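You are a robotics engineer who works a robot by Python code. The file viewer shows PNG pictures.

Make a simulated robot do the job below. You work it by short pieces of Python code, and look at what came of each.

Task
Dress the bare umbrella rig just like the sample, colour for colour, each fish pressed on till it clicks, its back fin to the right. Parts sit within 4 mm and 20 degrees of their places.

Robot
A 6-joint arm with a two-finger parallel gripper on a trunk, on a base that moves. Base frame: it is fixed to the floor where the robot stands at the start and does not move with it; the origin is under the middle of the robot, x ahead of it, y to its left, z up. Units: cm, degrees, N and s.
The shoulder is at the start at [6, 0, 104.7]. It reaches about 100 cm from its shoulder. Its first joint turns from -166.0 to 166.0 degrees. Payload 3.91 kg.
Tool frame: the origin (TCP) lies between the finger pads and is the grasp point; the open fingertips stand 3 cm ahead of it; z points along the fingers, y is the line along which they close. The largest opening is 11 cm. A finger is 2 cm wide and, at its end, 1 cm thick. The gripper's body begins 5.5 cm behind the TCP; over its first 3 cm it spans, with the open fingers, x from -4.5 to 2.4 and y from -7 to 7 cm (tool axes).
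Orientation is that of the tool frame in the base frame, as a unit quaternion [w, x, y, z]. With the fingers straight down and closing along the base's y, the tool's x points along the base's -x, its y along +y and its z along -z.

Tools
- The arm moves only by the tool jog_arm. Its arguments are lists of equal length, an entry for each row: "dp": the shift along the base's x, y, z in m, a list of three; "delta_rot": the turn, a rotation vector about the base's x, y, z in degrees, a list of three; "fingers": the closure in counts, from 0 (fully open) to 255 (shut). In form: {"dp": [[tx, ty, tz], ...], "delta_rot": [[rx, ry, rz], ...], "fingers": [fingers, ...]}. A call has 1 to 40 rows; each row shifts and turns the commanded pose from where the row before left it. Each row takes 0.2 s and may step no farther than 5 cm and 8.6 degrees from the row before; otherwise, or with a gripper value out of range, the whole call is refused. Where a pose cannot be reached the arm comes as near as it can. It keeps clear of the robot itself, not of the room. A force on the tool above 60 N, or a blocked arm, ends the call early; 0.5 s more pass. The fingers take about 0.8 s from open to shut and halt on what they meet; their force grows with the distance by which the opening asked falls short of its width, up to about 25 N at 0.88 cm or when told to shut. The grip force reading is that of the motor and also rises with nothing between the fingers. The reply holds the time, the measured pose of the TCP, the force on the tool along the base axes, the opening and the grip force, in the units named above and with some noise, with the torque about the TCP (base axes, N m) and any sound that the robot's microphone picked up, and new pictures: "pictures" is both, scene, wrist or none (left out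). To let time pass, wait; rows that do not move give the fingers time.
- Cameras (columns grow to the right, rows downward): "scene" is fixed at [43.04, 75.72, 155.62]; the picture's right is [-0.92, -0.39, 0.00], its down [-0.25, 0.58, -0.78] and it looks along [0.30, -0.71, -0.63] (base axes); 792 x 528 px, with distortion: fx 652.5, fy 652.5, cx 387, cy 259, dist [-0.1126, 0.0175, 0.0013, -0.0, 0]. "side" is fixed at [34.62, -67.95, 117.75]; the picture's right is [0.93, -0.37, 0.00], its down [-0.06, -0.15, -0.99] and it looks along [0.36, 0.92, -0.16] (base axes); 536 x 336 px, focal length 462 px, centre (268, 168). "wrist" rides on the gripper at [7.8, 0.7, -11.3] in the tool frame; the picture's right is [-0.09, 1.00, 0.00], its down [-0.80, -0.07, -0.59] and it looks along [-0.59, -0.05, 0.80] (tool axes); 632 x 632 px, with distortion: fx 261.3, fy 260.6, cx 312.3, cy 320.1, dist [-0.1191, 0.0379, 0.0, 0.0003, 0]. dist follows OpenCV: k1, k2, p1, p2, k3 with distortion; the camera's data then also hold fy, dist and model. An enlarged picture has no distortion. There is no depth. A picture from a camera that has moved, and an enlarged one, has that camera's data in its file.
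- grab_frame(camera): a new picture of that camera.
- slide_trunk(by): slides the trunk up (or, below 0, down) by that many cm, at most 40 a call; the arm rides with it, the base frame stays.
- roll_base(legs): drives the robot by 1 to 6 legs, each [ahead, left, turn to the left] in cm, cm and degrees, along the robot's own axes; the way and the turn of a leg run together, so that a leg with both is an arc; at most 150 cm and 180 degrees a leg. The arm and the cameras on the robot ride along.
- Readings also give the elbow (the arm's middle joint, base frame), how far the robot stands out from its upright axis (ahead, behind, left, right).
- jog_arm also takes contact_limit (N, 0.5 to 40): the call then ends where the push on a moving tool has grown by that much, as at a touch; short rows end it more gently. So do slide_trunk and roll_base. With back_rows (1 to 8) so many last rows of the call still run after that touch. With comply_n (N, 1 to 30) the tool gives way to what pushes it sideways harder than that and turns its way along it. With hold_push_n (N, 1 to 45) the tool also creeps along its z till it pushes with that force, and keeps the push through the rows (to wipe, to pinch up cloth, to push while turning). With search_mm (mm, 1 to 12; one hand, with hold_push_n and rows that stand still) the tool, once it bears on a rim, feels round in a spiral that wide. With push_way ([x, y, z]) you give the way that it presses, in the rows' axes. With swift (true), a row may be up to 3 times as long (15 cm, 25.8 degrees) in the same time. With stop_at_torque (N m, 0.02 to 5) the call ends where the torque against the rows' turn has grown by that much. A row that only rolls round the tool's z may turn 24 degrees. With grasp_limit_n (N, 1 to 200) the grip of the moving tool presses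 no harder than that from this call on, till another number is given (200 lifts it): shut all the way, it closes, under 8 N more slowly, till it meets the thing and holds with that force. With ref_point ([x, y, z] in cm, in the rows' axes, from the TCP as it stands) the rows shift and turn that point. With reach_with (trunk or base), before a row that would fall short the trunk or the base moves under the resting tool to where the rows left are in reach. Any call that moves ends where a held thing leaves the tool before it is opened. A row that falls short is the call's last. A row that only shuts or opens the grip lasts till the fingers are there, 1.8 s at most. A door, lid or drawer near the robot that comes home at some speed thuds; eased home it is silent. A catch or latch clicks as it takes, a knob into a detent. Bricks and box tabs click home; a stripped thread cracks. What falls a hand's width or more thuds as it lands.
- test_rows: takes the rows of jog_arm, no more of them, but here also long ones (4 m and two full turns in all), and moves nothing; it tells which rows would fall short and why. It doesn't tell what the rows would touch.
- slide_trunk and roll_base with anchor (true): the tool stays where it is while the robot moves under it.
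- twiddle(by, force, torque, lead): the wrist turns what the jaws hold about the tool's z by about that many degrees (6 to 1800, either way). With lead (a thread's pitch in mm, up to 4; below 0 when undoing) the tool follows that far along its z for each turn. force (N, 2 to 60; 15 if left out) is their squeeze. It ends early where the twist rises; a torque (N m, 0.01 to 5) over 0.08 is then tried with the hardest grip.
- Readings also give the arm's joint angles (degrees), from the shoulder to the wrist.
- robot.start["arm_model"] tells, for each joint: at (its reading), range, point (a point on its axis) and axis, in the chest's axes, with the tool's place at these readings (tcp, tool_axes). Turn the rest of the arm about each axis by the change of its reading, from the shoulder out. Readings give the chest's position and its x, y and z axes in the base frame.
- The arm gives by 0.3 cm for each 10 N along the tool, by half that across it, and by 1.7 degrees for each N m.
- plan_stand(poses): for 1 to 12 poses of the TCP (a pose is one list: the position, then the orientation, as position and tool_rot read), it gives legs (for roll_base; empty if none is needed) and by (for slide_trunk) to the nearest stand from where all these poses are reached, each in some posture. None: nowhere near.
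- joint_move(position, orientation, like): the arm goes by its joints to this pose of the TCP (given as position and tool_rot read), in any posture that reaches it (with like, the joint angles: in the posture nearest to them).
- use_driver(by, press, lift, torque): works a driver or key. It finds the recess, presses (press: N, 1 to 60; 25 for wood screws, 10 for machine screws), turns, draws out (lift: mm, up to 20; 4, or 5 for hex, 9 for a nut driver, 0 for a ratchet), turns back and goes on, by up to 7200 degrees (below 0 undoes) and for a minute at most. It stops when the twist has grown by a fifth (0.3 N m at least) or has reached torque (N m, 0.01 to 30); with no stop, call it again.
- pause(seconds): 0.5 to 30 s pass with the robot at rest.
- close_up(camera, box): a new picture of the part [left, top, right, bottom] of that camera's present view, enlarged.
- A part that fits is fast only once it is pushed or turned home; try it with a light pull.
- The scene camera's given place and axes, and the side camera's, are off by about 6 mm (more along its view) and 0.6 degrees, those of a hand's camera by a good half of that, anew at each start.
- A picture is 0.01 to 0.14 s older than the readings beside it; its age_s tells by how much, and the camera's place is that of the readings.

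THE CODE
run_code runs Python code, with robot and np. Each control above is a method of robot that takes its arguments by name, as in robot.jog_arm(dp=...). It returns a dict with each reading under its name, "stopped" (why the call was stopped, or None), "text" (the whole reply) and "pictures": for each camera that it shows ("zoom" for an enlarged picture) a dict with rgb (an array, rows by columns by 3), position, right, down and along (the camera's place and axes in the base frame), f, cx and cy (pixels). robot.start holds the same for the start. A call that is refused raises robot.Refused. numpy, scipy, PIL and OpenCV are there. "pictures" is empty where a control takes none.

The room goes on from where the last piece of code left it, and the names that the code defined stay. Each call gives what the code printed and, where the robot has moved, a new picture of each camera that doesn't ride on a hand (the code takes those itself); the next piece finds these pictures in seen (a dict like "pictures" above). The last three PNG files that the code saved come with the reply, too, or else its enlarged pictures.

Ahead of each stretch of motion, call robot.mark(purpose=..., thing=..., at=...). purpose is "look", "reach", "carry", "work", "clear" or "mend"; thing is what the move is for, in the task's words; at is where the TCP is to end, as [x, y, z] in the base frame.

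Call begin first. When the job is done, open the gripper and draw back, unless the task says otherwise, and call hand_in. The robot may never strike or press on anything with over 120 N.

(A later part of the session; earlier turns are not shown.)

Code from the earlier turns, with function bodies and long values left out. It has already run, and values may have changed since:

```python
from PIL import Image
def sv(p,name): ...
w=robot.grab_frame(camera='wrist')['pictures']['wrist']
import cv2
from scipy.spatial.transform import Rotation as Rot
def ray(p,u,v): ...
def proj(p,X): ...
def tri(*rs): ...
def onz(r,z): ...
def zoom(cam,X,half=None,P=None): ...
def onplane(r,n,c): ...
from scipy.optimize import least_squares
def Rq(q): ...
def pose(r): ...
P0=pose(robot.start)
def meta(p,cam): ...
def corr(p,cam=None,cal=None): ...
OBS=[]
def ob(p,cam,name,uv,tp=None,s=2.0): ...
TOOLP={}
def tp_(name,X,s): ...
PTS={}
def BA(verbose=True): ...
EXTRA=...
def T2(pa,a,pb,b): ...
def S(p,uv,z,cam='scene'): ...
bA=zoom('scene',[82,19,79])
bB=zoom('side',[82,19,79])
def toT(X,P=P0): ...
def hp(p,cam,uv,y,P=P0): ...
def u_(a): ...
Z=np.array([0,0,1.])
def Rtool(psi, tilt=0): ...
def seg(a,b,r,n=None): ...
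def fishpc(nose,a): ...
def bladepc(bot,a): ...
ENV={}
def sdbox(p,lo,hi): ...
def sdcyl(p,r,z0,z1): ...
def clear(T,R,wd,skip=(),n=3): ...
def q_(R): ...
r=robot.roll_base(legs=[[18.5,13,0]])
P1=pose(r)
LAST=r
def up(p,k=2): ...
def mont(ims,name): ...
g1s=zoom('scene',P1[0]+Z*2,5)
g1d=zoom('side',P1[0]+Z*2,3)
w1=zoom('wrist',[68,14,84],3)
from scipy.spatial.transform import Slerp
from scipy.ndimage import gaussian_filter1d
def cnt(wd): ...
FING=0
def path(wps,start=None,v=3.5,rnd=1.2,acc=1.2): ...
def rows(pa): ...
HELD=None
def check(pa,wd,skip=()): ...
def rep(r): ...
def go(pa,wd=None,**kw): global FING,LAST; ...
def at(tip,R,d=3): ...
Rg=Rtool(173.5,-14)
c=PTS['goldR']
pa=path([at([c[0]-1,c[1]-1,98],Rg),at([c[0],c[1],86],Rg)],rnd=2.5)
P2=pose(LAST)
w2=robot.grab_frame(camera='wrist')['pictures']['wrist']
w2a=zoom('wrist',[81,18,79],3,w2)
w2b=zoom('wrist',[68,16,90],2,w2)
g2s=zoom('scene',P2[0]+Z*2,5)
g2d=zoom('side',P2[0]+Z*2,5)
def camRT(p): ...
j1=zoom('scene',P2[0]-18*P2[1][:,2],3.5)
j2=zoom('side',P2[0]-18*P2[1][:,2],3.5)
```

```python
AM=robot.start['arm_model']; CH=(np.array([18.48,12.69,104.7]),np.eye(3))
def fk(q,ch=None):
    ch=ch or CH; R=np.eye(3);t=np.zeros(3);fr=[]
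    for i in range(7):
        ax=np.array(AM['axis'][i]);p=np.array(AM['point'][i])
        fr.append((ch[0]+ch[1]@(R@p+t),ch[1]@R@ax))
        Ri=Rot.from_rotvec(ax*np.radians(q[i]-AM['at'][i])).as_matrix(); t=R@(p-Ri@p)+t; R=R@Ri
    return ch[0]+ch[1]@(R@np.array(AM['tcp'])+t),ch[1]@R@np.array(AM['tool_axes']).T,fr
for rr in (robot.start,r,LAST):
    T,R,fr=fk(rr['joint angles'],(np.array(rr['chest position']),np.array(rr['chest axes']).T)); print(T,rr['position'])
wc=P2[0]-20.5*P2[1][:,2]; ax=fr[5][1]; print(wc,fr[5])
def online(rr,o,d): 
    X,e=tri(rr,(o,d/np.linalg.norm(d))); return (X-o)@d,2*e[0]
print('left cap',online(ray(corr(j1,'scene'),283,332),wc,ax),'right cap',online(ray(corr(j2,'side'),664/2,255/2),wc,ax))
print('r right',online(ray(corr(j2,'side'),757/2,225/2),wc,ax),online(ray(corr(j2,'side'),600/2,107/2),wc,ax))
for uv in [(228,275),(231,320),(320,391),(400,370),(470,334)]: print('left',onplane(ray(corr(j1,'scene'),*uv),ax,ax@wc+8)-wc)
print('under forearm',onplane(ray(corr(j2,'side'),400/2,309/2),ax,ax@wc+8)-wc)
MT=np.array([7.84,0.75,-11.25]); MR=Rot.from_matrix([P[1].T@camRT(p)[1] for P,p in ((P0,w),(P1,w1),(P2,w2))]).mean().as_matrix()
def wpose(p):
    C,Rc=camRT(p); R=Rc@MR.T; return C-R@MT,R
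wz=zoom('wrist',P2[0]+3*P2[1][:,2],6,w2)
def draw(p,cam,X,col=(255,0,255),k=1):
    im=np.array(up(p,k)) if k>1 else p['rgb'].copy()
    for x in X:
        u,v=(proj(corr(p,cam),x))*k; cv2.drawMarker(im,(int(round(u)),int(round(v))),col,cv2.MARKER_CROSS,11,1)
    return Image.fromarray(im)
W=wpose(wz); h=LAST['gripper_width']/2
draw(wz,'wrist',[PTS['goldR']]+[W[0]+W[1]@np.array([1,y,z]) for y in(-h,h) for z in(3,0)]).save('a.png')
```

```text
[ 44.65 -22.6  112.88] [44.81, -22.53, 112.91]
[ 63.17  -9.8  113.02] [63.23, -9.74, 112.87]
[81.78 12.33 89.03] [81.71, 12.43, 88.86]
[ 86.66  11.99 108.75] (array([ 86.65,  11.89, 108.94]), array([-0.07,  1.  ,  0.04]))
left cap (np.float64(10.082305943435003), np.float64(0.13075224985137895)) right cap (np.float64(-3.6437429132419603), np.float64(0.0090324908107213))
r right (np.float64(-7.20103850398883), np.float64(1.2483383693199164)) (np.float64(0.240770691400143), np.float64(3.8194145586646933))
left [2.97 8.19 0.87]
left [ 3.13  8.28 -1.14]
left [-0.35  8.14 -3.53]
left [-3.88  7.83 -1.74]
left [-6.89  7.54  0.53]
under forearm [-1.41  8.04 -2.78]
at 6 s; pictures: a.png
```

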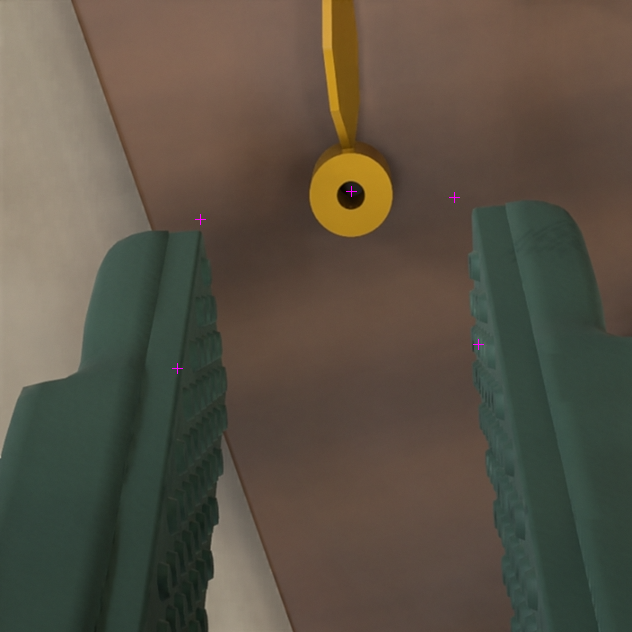

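```python
m={id(P0):wpose(w),id(P1):wpose(w1),id(P2):wpose(w2)}
OBS[:]=[(o[0],o[1],o[2],m[id(o[3])] if o[3] else None,o[4]) for o in OBS]
for k in ['tipLi+','tipLi-','tipRi+','tipRi-']:
    X=TOOLP[k][0]; tp_(k,[.96*np.sign(X[0]),5.58*np.sign(X[1]),3],.05)
tp_('cL',[.96,1.39,3],[.03,.1,.03]); tp_('cR',[.96,-1.39,3],[.03,.1,.03])
ob(wz,'wrist','cL',(473,209),wpose(wz),2); ob(wz,'wrist','cR',(200,231),wpose(wz),2); ob(wz,'wrist','goldR',(351,195),s=3)
EXTRA.append(lambda P:[(P['cL'][1]+P['cR'][1])/.02,(P['rs0'][1]+P['rs3'][1])/.02,(P['rs1'][1]+P['rs2'][1])/.02])
BA(False); print({k:PTS[k] for k in ['goldR','NLtop','FRtop','pin1']})
def ik(T,R,q0=None):
    q0=np.array(LAST['joint angles'] if q0 is None else q0,float)
    def f(q):
        a,b,_=fk(q); return np.r_[a-T,20*Rot.from_matrix(b@R.T).as_rotvec(),q[2]]
    s=least_squares(f,q0); return s.x,s.cost
def armclear(T,R,skip=()):
    q,cst=ik(T,R); fr=fk(q)[2]; wc,a5=fr[5]; a4=fr[4][1]; n=np.cross(a4,a5); B=np.array([a4,n,a5]).T; out=[]
    for k,pc in ENV.items():
        if k in skip: continue
        p=(pc[:,:3]-wc)@B
        D={'j5':sdcyl(p,4.2,-3.8,4.5),'cap':sdcyl(p,3.6,4,10.2),'fore':sdbox(p,[-20,-3.8,3],[0,3.8,10.2])}
        d,part=min(((v-pc[:,3]).min(),kk) for kk,v in D.items()); out.append((round(float(d),2),k,part))
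    return q.round(0),round(cst,3),sorted(out)[:2]
J5R=3.8
def now():
    p=robot.grab_frame(camera='wrist')['pictures']['wrist']; return wpose(p),p
c=PTS['goldR']; tip=np.array([c[0],c[1],78.62])+.1*u_(173.5)
pa=path([at(tip,Rg)],start=now()[0],v=2,acc=.7); print(check(pa,2.6),armclear(*pa[-1]))
go(pa+[pa[-1]],2.6); W,wp=now(); print(W[0]-pa[-1][0])
wz=zoom('wrist',W[0]+3*W[1][:,2],6,wp); sd=zoom('side',tip)
mont([draw(wz,'wrist',[PTS['goldR']]+[W[0]+W[1]@np.array([0,0,3-.76])]),sd],'a.png')
```

```text
rms 0.3888386757664308 {'scene': array([-0.71,  0.13,  0.71,  0.04, -0.23, -0.24]), 'side': array([-0.4 ,  0.17,  0.31,  0.03, -0.21,  0.59]), 'wrist': array([-0.26,  0.27, -0.11,  0.03, -0.11,  0.12])}
{'goldR': array([81.1 , 12.47, 79.4 ]), 'NLtop': array([62.57, 20.9 , 92.15]), 'FRtop': array([73.06, 12.38, 92.13]), 'pin1': array([78.85, 16.02, 79.65])}
(7, [(0.43, 'goldR', 'tip', 5), (1.7, 'tpin1', 'tip', 5), (2.23, 'pinFR', 'cam', 6), (2.65, 'tpin2', 'fing', 6), (4.0, 'greenN', 'box', 4)]) (array([-5., 65.,  0., 63.,  3., 66., 10.]), np.float64(0.0), [(9.77, 'sNR', 'cap'), (11.55, 'greenN', 'j5')])
{'stopped': None, 'time': 8.1, 'position': [81.84, 12.44, 81.63], 'contact_force': [0.2, 0.4, -0.1], 'torque': [-0.02, -0.01, 0.03], 'gripper_width': 2.61, 'grip_force': 0.1, 'joint angles': [-5.0, 64.4, 0.0, 63.0, 3.2, 66.4, 9.9]} {"joints allow a turn about the tool's z of": [160.0, -180.0]}
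err [0.12 0.04 0.1 ] [0.25 0.14 0.  ] tip [81.11 12.53 78.72]
[-0.01 -0.05  0.12]
at 8 s; pictures: scene, side, a.png
```

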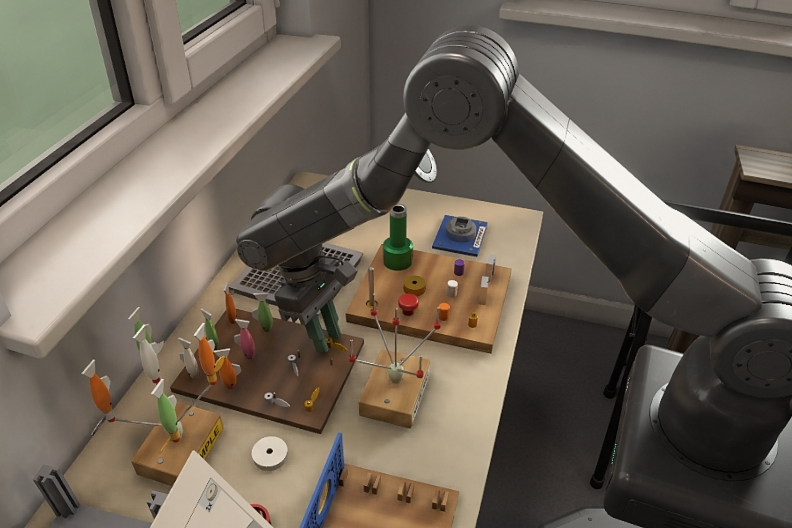

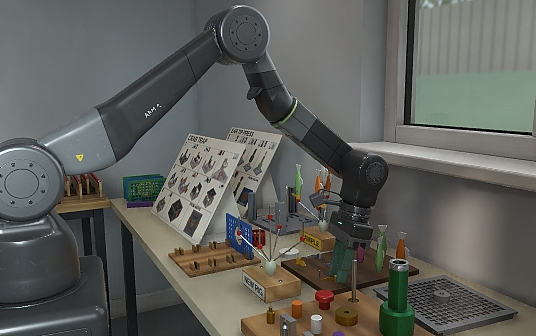

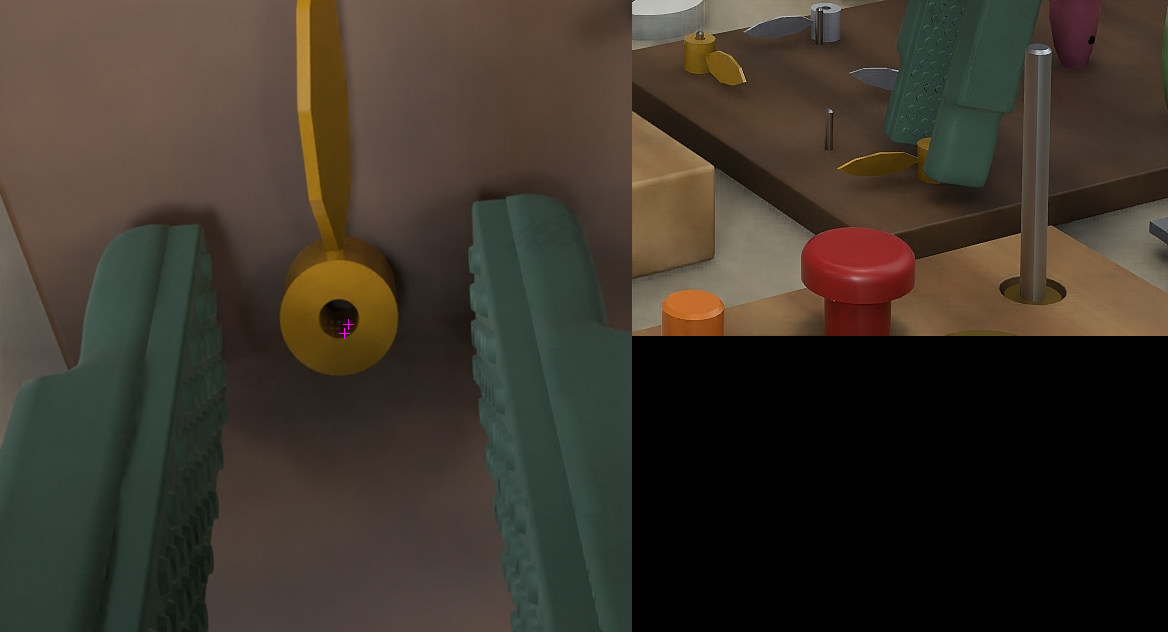

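```python
def grip(wd,n=1,**kw):
    global LAST,FING
    FING=cnt(wd); LAST=robot.jog_arm(dp=[[0,0,0]]*n,delta_rot=[[0,0,0]]*n,fingers=[FING]*n,**kw); rep(LAST); return LAST
def now():
    p=robot.grab_frame(camera='wrist')['pictures']['wrist']; a=wpose(p); b=pose(LAST)
    return ((a[0]+b[0])/2,Rot.from_matrix([a[1],b[1]]).mean().as_matrix()),p
def setw(p,W):
    q=dict(p); q['position']=W[0]+W[1]@MT; q['right'],q['down'],q['along']=(W[1]@MR).T; return q
ob(setw(wz,now()[0]),'wrist','goldR',(339,318.5),s=4)
grip(0,grasp_limit_n=15)
W,wp=now(); print(W[0],wpose(wp)[0])
BOXW=[251,208,356,313]
def wzoom(box=None):
    W,wp=now()
    if box is None:
        u,v=proj(corr(setw(wp,W),'wrist'),W[0]+3.2*W[1][:,2]); box=[int(u)-52,int(v)-52,int(u)+53,int(v)+53]
    return setw(robot.close_up(camera='wrist',box=box)['pictures']['zoom'],W),W
wz,W=wzoom(); mont([wz,zoom('side',tip)],'a.png')
```

```text
{'stopped': None, 'time': 9.4, 'position': [81.84, 12.22, 81.71], 'contact_force': [0.0, 0.3, 0.0], 'torque': [0.04, -0.03, -0.03], 'gripper_width': 1.11, 'grip_force': 11.7, 'joint angles': [-5.0, 64.3, 0.0, 63.0, 3.3, 66.3, 9.8]} {'mean force': [-0.15, -0.05, -0.2], "joints allow a turn about the tool's z of": [160.0, -180.0]}
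[81.81 12.32 81.72] [81.78 12.43 81.74]
at 9 s; pictures: scene, side, a.png
```

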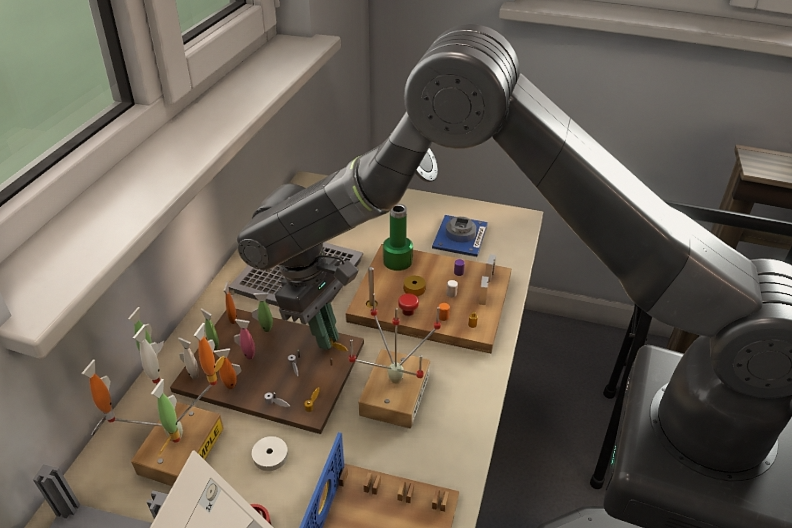

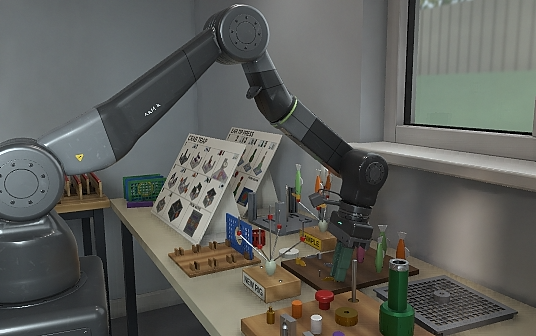

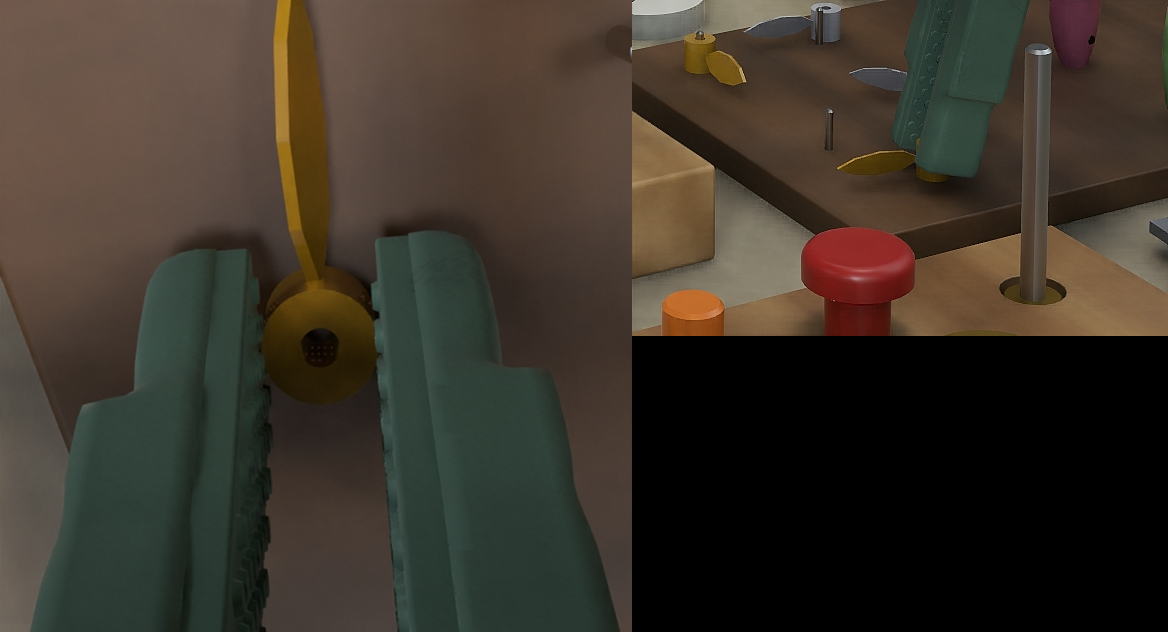

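```python
def Rz(a): return Rot.from_rotvec([0,0,np.radians(a)]).as_matrix()
def take(name,bot,a,W,pc):
    global HELD,HP,HR
    HP=W[1].T@(bot-W[0]); HR=W[1].T@Rz(a); p=pc(bot,a); HELD=np.c_[(p[:,:3]-W[0])@W[1],p[:,3]]; ENV.pop(name,None); print('in hand',HP)
def put(bot,a):
    R=Rz(a)@HR.T; return (np.array(bot,float)-R@HP,R)
top=S(wz,(320,347),79.39,'wrist'); print(top)
take('goldR',top-1.2*Z,173.5,W,bladepc)
def pins():
    for k in ['NR','NL','FR','FL','C']: ENV['pin'+k]=np.vstack([seg(PTS[k+'bead'],PTS[k+'top'],.15),[[*PTS[k+'bead'],.5]],seg(PTS[k+'bead'],[67.8,16.7,83],.15)])
pins()
sh=np.array([-.22,-.22,0,0])
for k in ENV:
    if not k.startswith('pin'): ENV[k]=ENV[k]+sh
e=put(PTS['NLtop']+Z*.7,96.2)
pa=path([(W[0]+[0,0,17],W[1]),(np.array([76,14,102.5]),Rtool(150,-14)),(e[0]+[1,0,6],e[1]),(e[0]+[0,0,3],e[1]),e],start=W,rnd=1.5); ck=check(pa,1.2); print(ck)
robot.mark(purpose='carry',thing='gold blade',at=list(put(PTS['NLbead']+Z*.45,96.2)[0]))
if ck[1][0][0]>.3: go(pa+[pa[-1]])
def look(X):
    global wz,W,zs_,zd_
    wz,W=wzoom(); zs_=zoom('scene',X,12); zd_=zoom('side',X,12)
    b=W[0]+W[1]@HP; print('held bottom',b,'target',X)
    mont([draw(wz,'wrist',[X]),draw(zs_,'scene',[X,b])],'a.png'); draw(zd_,'side',[X,b],k=2).save('b.png')
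look(PTS['NLtop'])
```

```text
[81.15 12.42 79.39]
in hand [-0.21  0.01  3.59]
(20, [(0.53, 'pinNL', 'held', 19), (1.25, 'pinNL', 'tip', 19), (2.26, 'tpin1', 'tip', 0), (2.76, 'pinFR', 'cam', 0), (2.98, 'tpin1', 'held', 0)])
{'stopped': None, 'time': 13.7, 'position': [62.64, 20.09, 96.16], 'contact_force': [-0.1, 0.5, -1.1], 'torque': [0.0, 0.02, -0.02], 'gripper_width': 1.07, 'grip_force': 13.3, 'joint angles': [-12.7, 28.0, 0.0, 102.8, 18.8, 48.8, 84.0]} {"joints allow a turn about the tool's z of": [80.0, -250.0]}
err [ 0.02 -0.15 -0.22] [ 0.12 -0.01  0.06] tip [62.57 20.82 93.25]
held bottom [62.59 20.87 92.63] target [62.57 20.9  92.15]
at 14 s; pictures: scene, side, a.png, b.png
```

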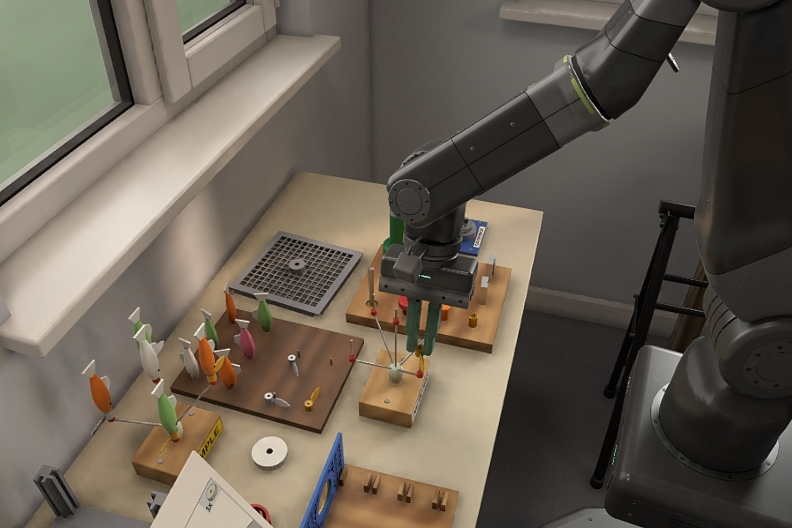

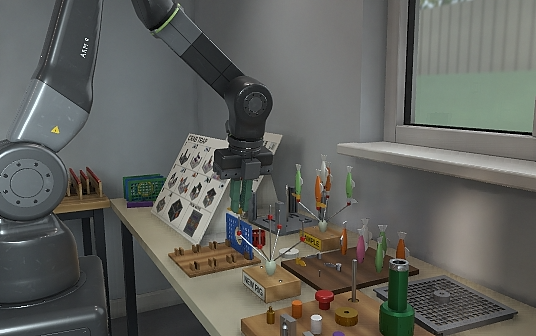

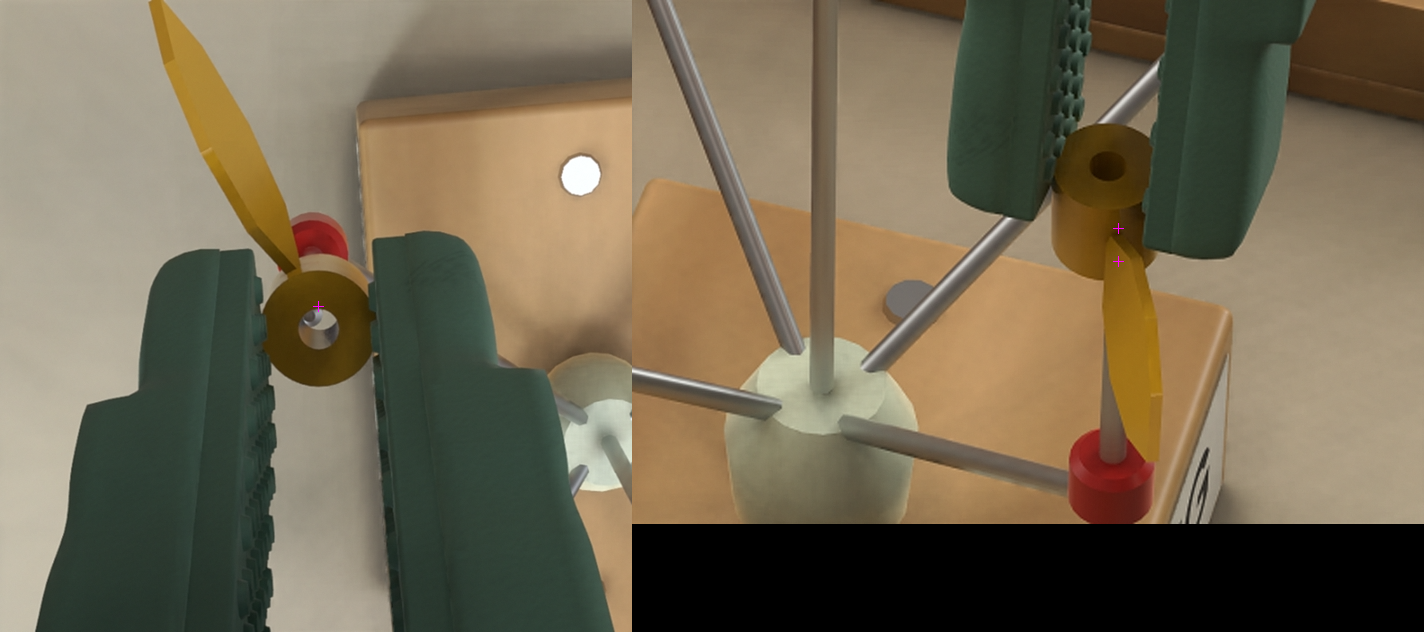

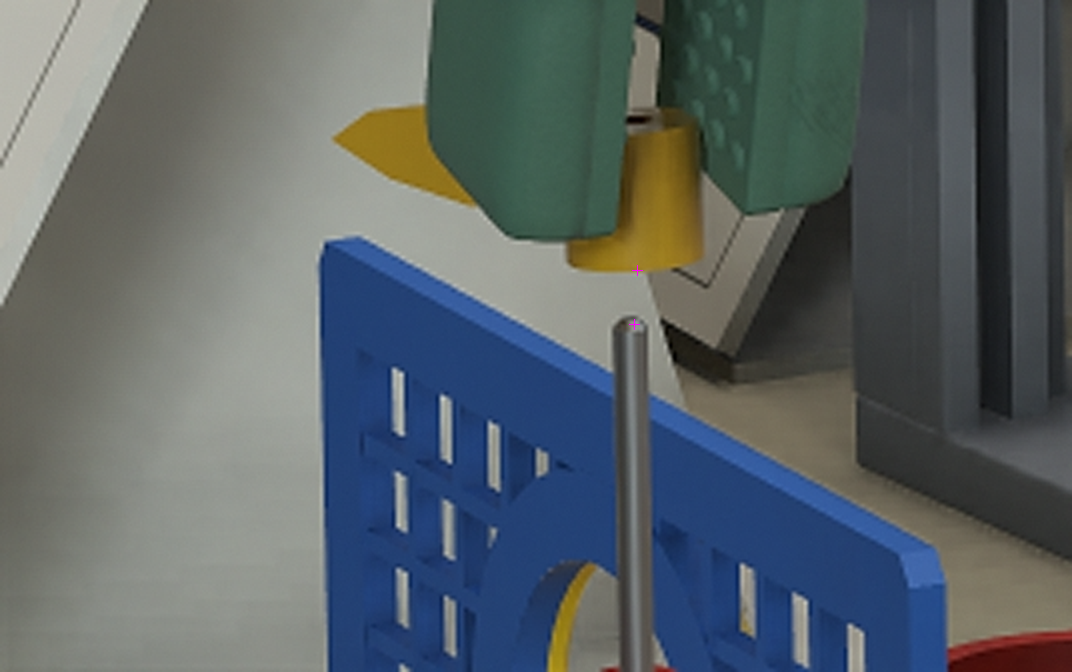

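```python
def local(p,cam,X,uv):
    # shift the camera so that known point X falls on pixel uv
    q=corr(p,cam); o,d=ray(q,*uv); e=(X-o)-d*((X-o)@d); q['position']=q['position']+e; return q
B=PTS['NLbead'].copy(); TOP=PTS['NLtop']
cs=local(zs_,'scene',B,(1111-632,477)); cd=local(zd_,'side',TOP,(630/2,323/2)); cw=local(wz,'wrist',np.r_[B[:2],89.0],(312.5,254))
print([np.round(a['position']-corr(p,c)['position'],2) for a,p,c in((cs,zs_,'scene'),(cd,zd_,'side'),(cw,wz,'wrist'))])
def fit(obs,X0,R0):
    def f(x):
        R=Rot.from_rotvec(x[3:]).as_matrix()@R0
        return np.concatenate([(proj(c,x[:3]+R@np.array(m))-uv)*wt for c,m,uv,wt in obs])
    s=least_squares(f,np.r_[X0,0,0,0]); R=Rot.from_rotvec(s.x[3:]).as_matrix()@R0
    print('fit',s.x[:3],'axis',R[:,2].round(3).tolist(),'yaw',np.degrees(np.arctan2(R[1,0],R[0,0])),'res',s.fun.round(0)); return s.x[:3],R
mt,mb,mp=[0,0,1.2],[0,0,0],[3.61,0,.7]
Xb,Rb=fit([(cs,mt,(1107-632,166),1),(cs,mp,(1154-632,460),1),(cd,mt,(637/2,120/2),1),(cd,mb,(636/2,258/2),2),(cd,mp,(333/2,139/2),2),(cw,mt,(319,329),1),(cw,mb,(318,308),1),(cw,mp,(154,0),1)],TOP+Z*.5,Rz(110))
print(Xb-TOP)
bx=zoom('side',W[0]-8*W[1][:,2],5); up(bx).save('a.png'); Wbx=W
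wz12,_=wzoom([275,225,335,285]); sv(wz12,'b.png')
```

```text
[array([ 0.02,  0.02, -0.01]), array([ 0.03, -0.01, -0.02]), array([ 0.07,  0.06, -0.01])]
fit [62.67 21.05 92.66] axis [0.015, 0.074, 0.997] yaw 118.9613147312839 res [ 1. -3.  2. -1. -3.  1. -1.  1.  1.  1.  3. -0.  2.  2. -2. -5.]
[0.1  0.14 0.52]
at 14 s; pictures: a.png, b.png
```

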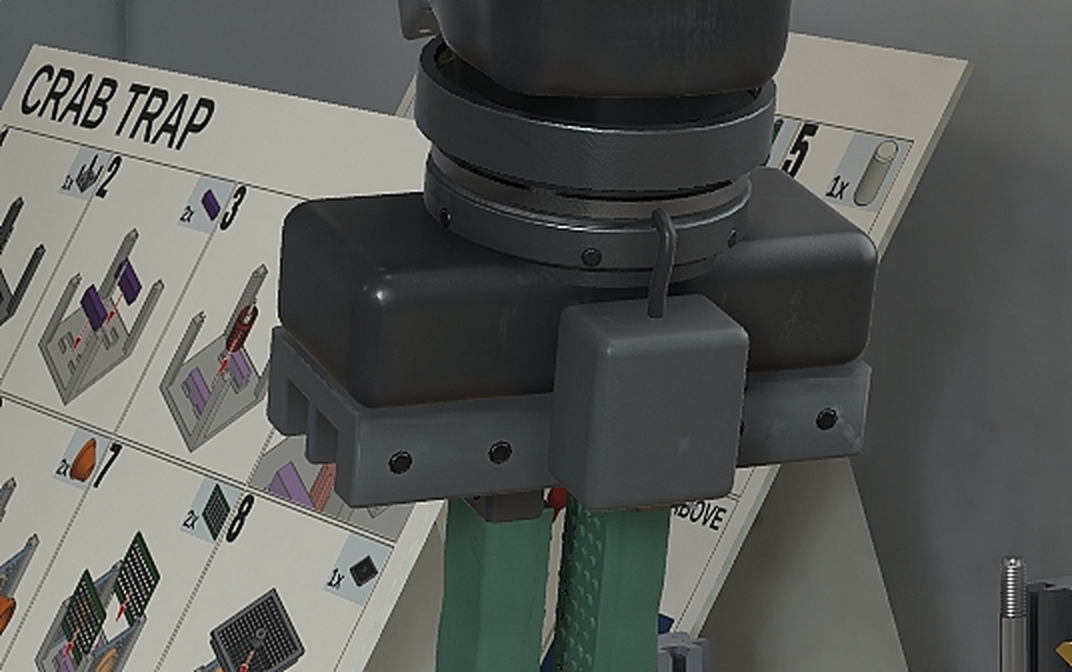

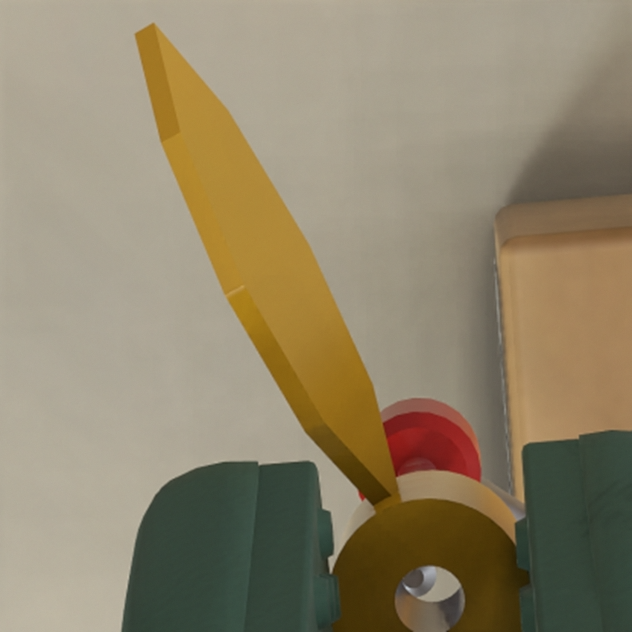

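```python
import inspect
def clear(T,R,wd,skip=(),n=3):
    out=[]
    for k,pc in ENV.items():
        if k in skip: continue
        p=(pc[:,:3]-T)@R; m=p.copy(); m[:,1]=np.abs(m[:,1]); h=wd/2
        D={'tip':sdbox(m,[-1,h,0],[1,h+1.1,3]),'fing':sdbox(m,[-1.05,h,-4.3],[1.05,h+1.55,0.1]),'fb':sdbox(m,[-1.3,h,-5.5],[1.3,h+1.6,-4.3]),'body':sdbox(p,[-2.35,-5.6,-10.2],[2.35,5.6,-5.4]),'box':sdbox(p,[-4.5,-1.8,-9.5],[-2.3,1.8,-5.8]),'collar':sdcyl(p,3.7,-18,-10),'cam':sdbox(p,[6.8,-1,-14],[10.2,2.4,-10.6]),'camarm':sdbox(p,[3.5,0,-13],[7,1.4,-12])}
        d,part=min(((v-pc[:,3]).min(),kk) for kk,v in D.items()); out.append((round(float(d),2),k,part))
    return sorted(out)[:n]
print([hp(bx,'side',np.array(uv)/2,y,Wbx) for uv,y in [((587,505),-1.7),((737,495),1.7),((352,505),-5.55),((863,455),5.55)]])
def retake(X,R,W,pc):
    global HELD,HP,HR
    HP=W[1].T@(X-W[0]); HR=W[1].T@R; p=pc(np.zeros(3),0); HELD=np.c_[p[:,:3]@HR.T+HP,p[:,3]]; print('in hand',HP)
retake(Xb,Rb,W,bladepc)
f=put(np.r_[TOP[:2],89.05],96.2); print(clear(*f,2.4))
e=put(TOP+Z*.35,96.2); pa=path([e],start=W,acc=2); go(pa+[pa[-1]]); look(TOP)
```

```text
[array([-4.67, -1.7 , -6.44]), array([-4.28,  1.7 , -6.1 ]), array([-2.48, -5.55, -5.91]), array([-2.31,  5.55, -5.71])]
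in hand [-0.04  0.1   3.6 ]
[(0.87, 'pinNL', 'tip'), (2.79, 'pinC', 'body'), (5.13, 'pinNR', 'box')]
{'stopped': None, 'time': 15.1, 'position': [61.96, 20.08, 96.09], 'contact_force': [0.1, -0.4, 0.0], 'torque': [0.02, 0.03, -0.01], 'gripper_width': 1.07, 'grip_force': 13.8, 'joint angles': [-11.7, 25.2, 0.0, 107.8, 24.3, 39.5, 100.0]} {"joints allow a turn about the tool's z of": [70.0, -270.0]}
err [-0.12  0.17  0.16] [-0.2   0.2   0.15] tip [62.29 20.95 93.24]
held bottom [62.43 21.06 92.6 ] target [62.57 20.9  92.15]
at 15 s; pictures: scene, side, a.png, b.png
```

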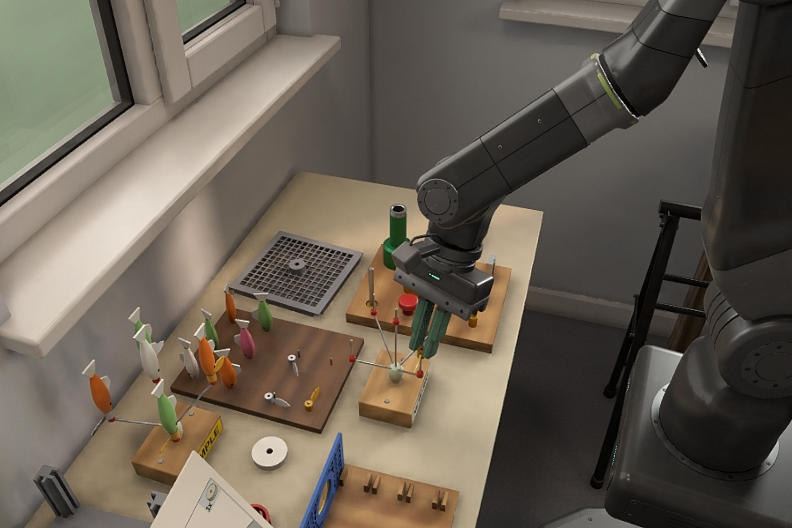

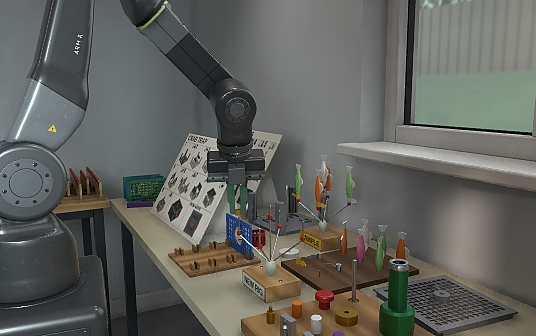

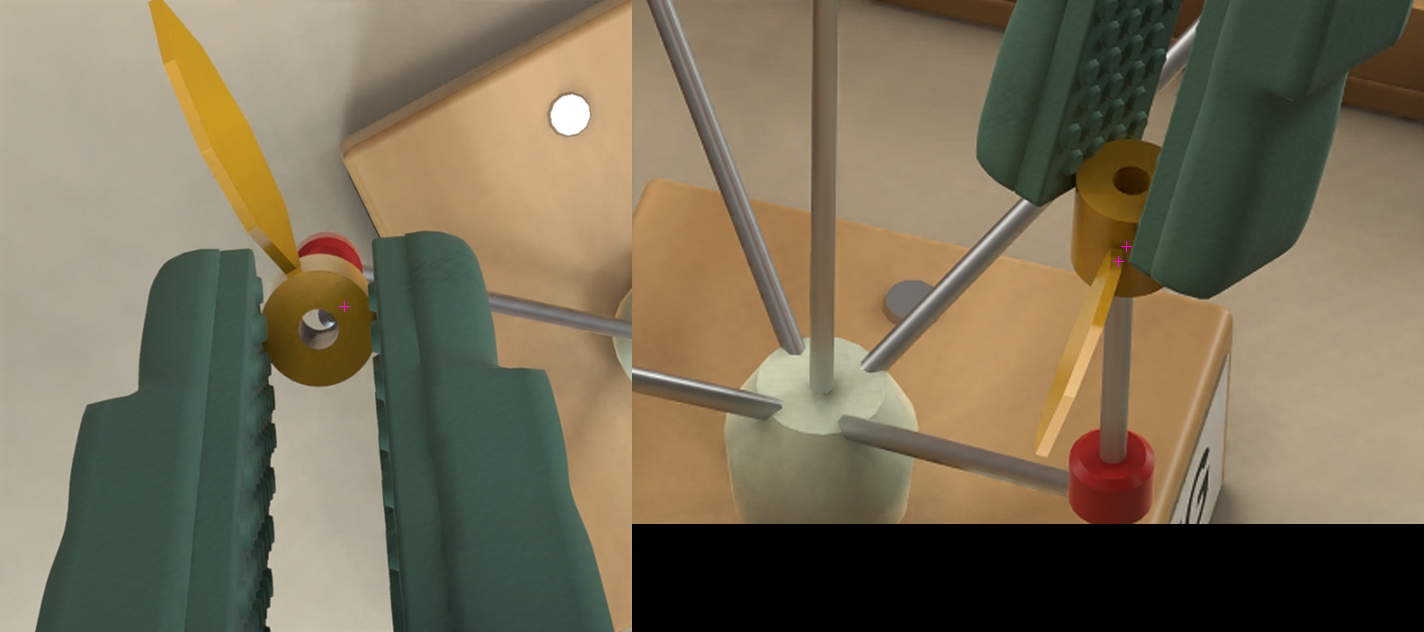

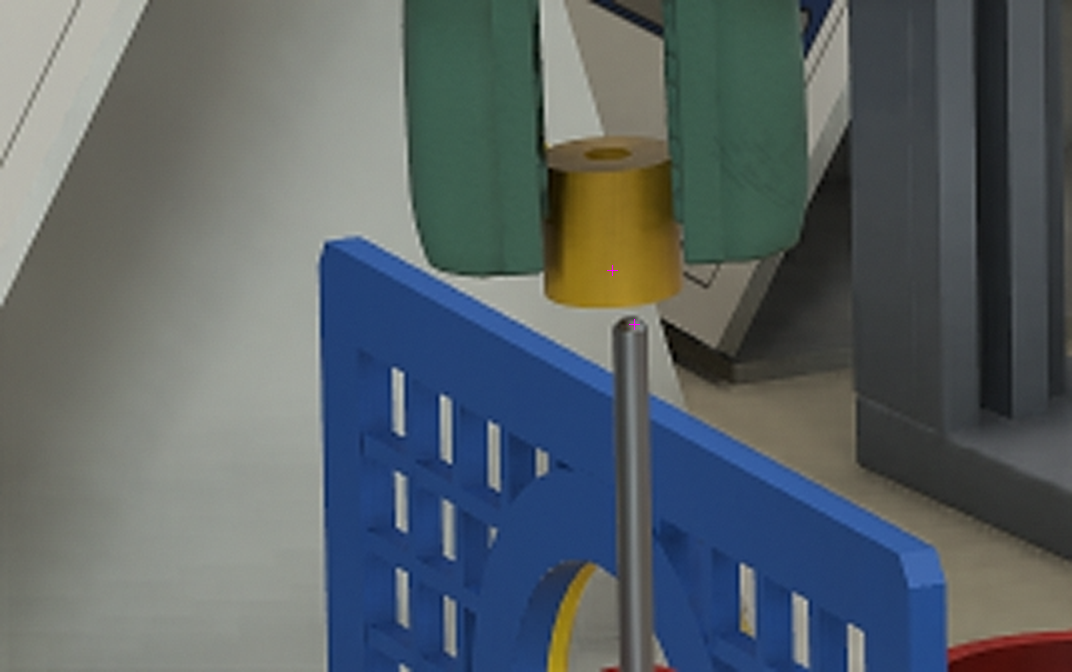

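```python
cw=local(wz,'wrist',TOP,(331,313))
Xb,Rb=fit([(cs,mt,(1131-632,180),1),(cs,mp,(1042-632,454),1),(cd,mt,(609/2,153/2),2),(cd,mb,(613.5/2,289/2),2),(cw,mt,(319,329),1),(cw,mb,(318,308),1),(cw,mp,(154,0),1)],TOP+Z*.5,Rz(96))
print(Xb-TOP)
def nudge(d,n=1,**kw):
    T,R=pose(LAST); d=np.array(d,float)
    return go([(T+d*i/n,R) for i in range(n+1)],**kw)
nudge(TOP+Z*.17-Xb); look(TOP)
```

```text
fit [62.47 21.03 92.42] axis [-0.011, 0.005, 1.0] yaw 96.12572474241625 res [-0. -2. -1.  0.  0.  1.  0.  0. -1. -0.  0.  2. -2. -2.]
[-0.1   0.13  0.28]
{'stopped': None, 'time': 15.6, 'position': [62.22, 19.96, 95.88], 'contact_force': [0.4, -0.9, 0.1], 'torque': [-0.01, -0.03, 0.0], 'gripper_width': 1.07, 'grip_force': 12.9, 'joint angles': [-11.4, 25.6, 0.0, 107.6, 24.4, 39.5, 99.5]} {"joints allow a turn about the tool's z of": [70.0, -270.0]}
err [ 0.16  0.01 -0.1 ] [ 0.07 -0.09 -0.01] tip [62.55 20.83 93.03]
held bottom [62.58 20.96 92.43] target [62.57 20.9  92.15]
at 16 s; pictures: scene, side, a.png, b.png
```

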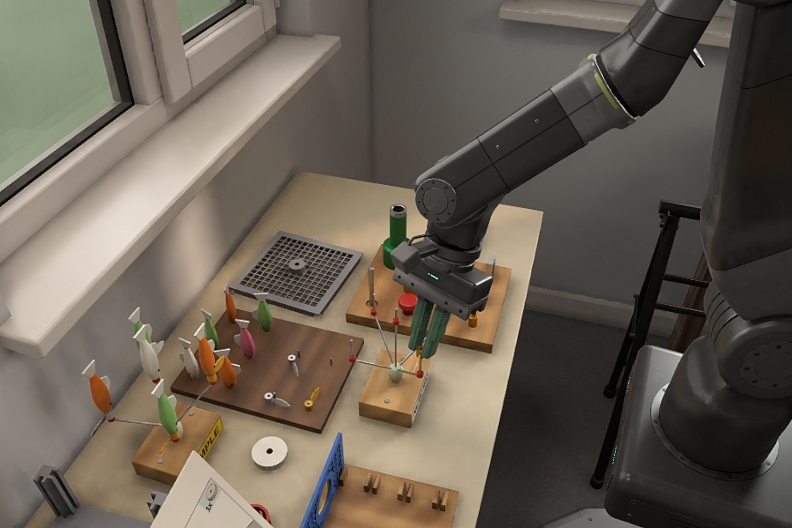

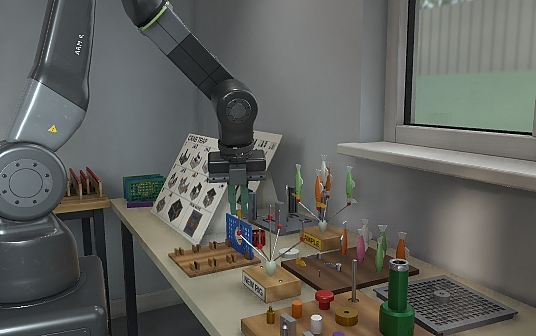

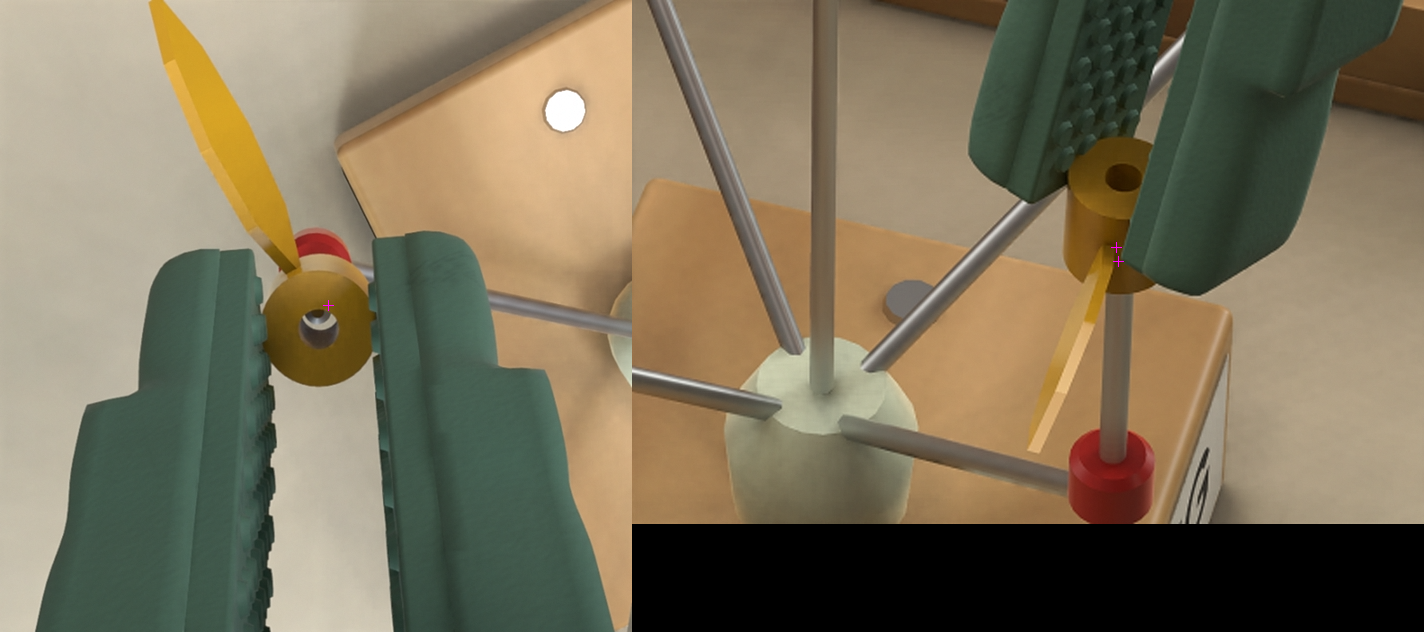

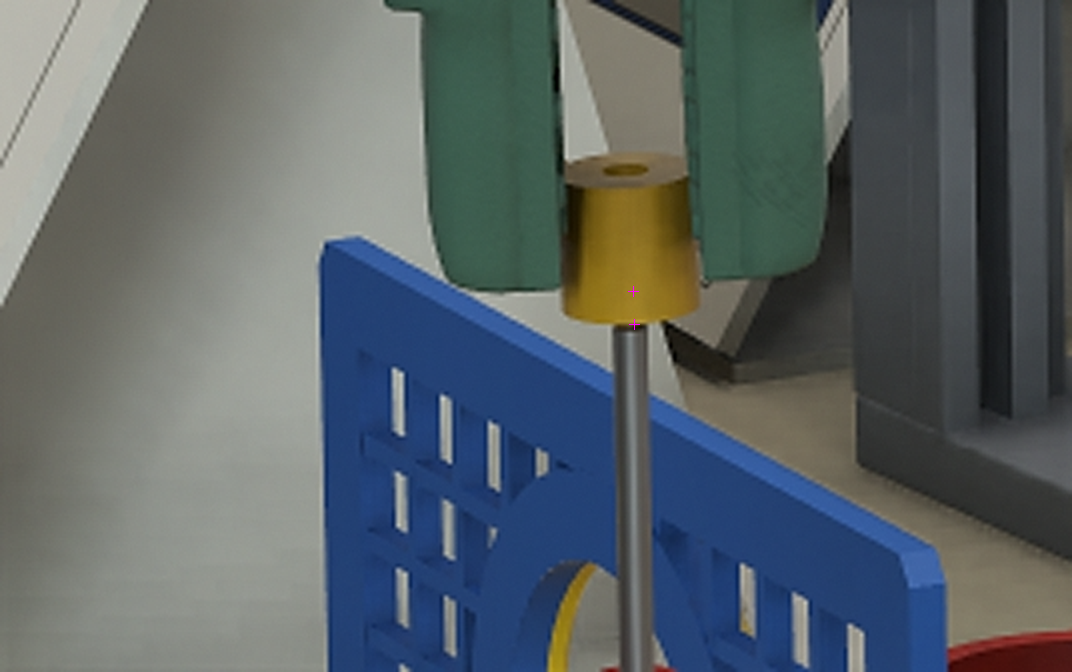

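```python
CMD=put(TOP+Z*.17,96.2); LOG=[]
def go(pa,wd=None,**kw):
    global LAST,FING,CMD
    rw=rows(pa); n=len(rw['dp'])
    f=[FING]*n if wd is None else ([cnt(wd)]*n if np.isscalar(wd) else [cnt(x) for x in wd])
    FING=f[-1]; LAST=robot.jog_arm(fingers=f,**rw,**kw); rep(LAST)
    CMD=(CMD[0]+pa[-1][0]-pa[0][0],pa[-1][1]@pa[0][1].T@CMD[1])
    (T,R),_=now(); e=T-CMD[0]; LOG.append((CMD[0],e)); print('reading-cmd',e,np.degrees(Rot.from_matrix(R@CMD[1].T).as_rotvec()))
    if LAST['stopped']: CMD=(T,CMD[1])
    return LAST
def nudge(d,n=1,**kw):
    T,R=CMD; d=np.array(d,float)
    return go([(T+d*i/n,R) for i in range(n+1)],**kw)
nudge([0,0,-3.2],9,contact_limit=4); look(B+Z)
```

```text
{'stopped': "stopped in row 3: the force on the tool changed by as much as was asked; the commanded pose now lies on the row's line, as far along as the tool got", 'time': 16.7, 'position': [62.36, 19.9, 95.62], 'contact_force': [0.0, 0.1, -0.5], 'torque': [0.06, 0.01, -0.03], 'gripper_width': 1.07, 'grip_force': 13.6, 'joint angles': [-11.4, 25.9, 0.0, 107.6, 24.6, 39.1, 99.2]} {"joints allow a turn about the tool's z of": [70.0, -270.0], 'stopped in row 3': "the force on the tool changed by as much as was asked; the commanded pose now lies on the row's line, as far along as the tool got"}
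reading-cmd [0.17 0.05 3.08] [-0.17  0.14  0.18]
held bottom [62.73 20.95 92.2 ] target [62.55 20.92 89.6 ]
at 17 s; pictures: scene, side, a.png, b.png
```

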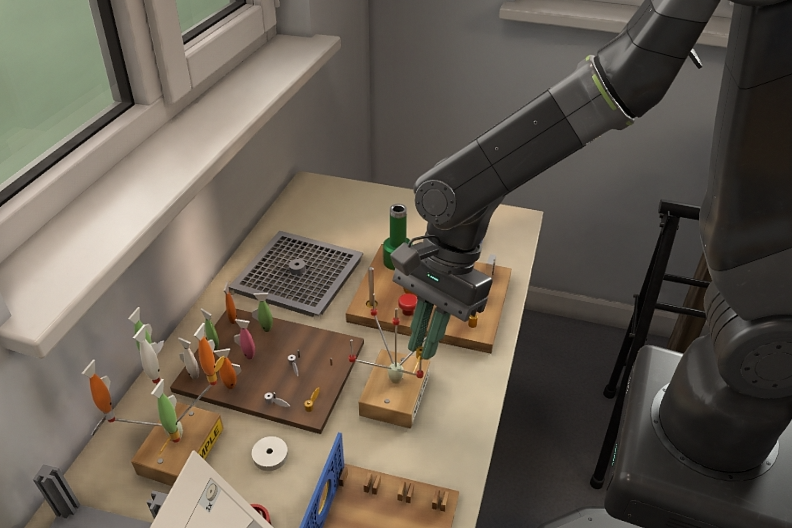

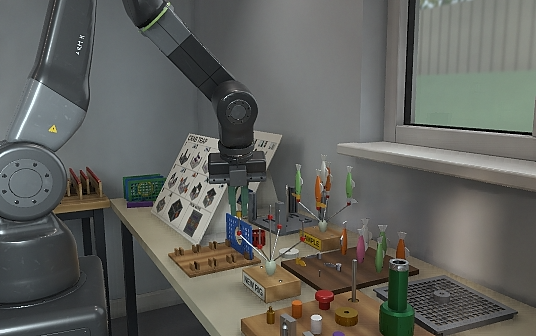

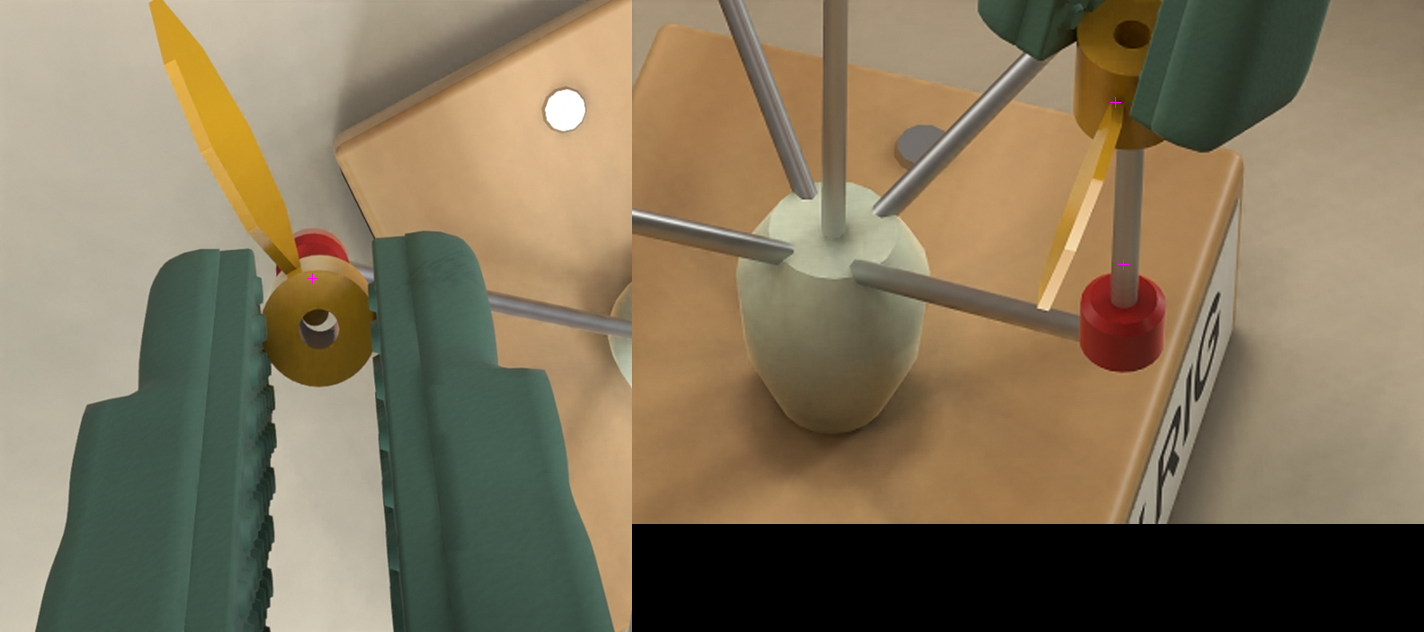

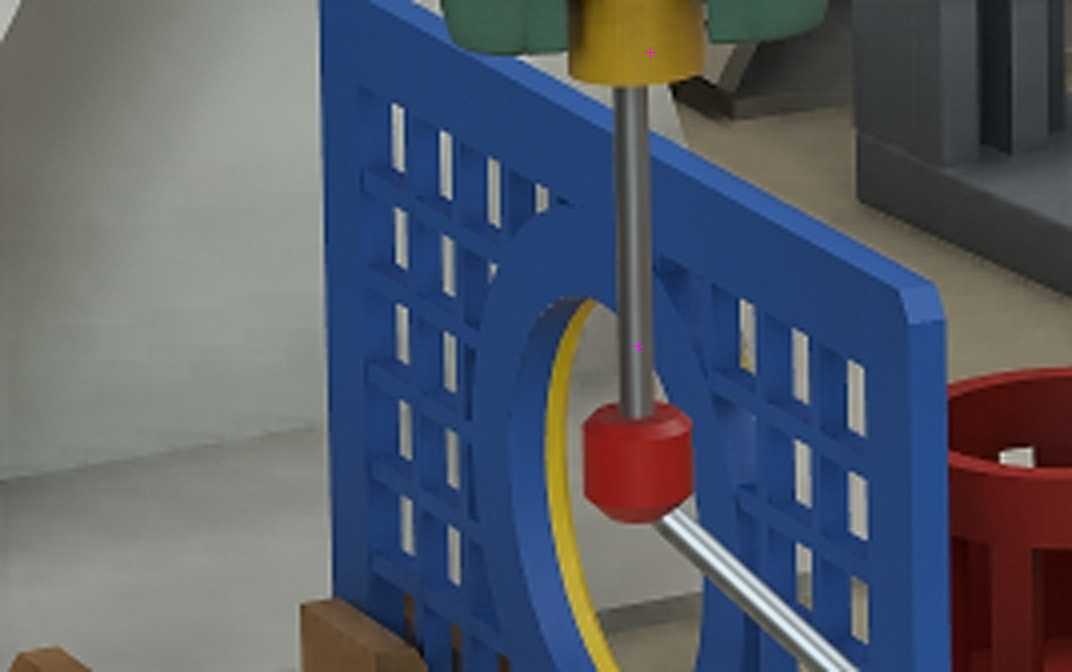

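```python
def crop(p,c,h,k):
    im=Image.fromarray(p['rgb']).crop((c[0]-h,c[1]-h,c[0]+h,c[1]+h)).resize((2*h*k,2*h*k),Image.BICUBIC); return im
def gam(im,g=.6): return Image.fromarray((255*(np.array(im)/255.)**g).astype(np.uint8))
mont([gam(crop(wz,(319,320),40,8))],'a.png'); print(LAST['text'])
```

```text
time: 16.7
position: [62.36, 19.9, 95.62]
tool_rot: [-0.084, 0.789, 0.594, 0.134]
contact_force: [0.0, 0.1, -0.5]
torque: [0.06, 0.01, -0.03]
gripper_width: 1.07
grip_force: 13.6
joint angles: [-11.4, 25.9, 0.0, 107.6, 24.6, 39.1, 99.2]
elbow: [38.32, 15.61, 145.66]
joints allow a turn about the tool's z of: [70.0, -270.0]
trunk travel left (down, up): [-46.2, 7.8]
robot x, y, heading: [18.25, 12.76, 0.0]
stands out: [49.3, 28.0, 28.0, 28.0]
chest position: [18.4, 12.81, 104.62]
chest axes: [[1.0, 0.0, -0.0007], [0.0, 1.0, -0.0002], [0.0007, 0.0002, 1.0]]
stopped in row 3: the force on the tool changed by as much as was asked; the commanded pose now lies on the row's line, as far along as the tool got
at 17 s; pictures: a.png
```

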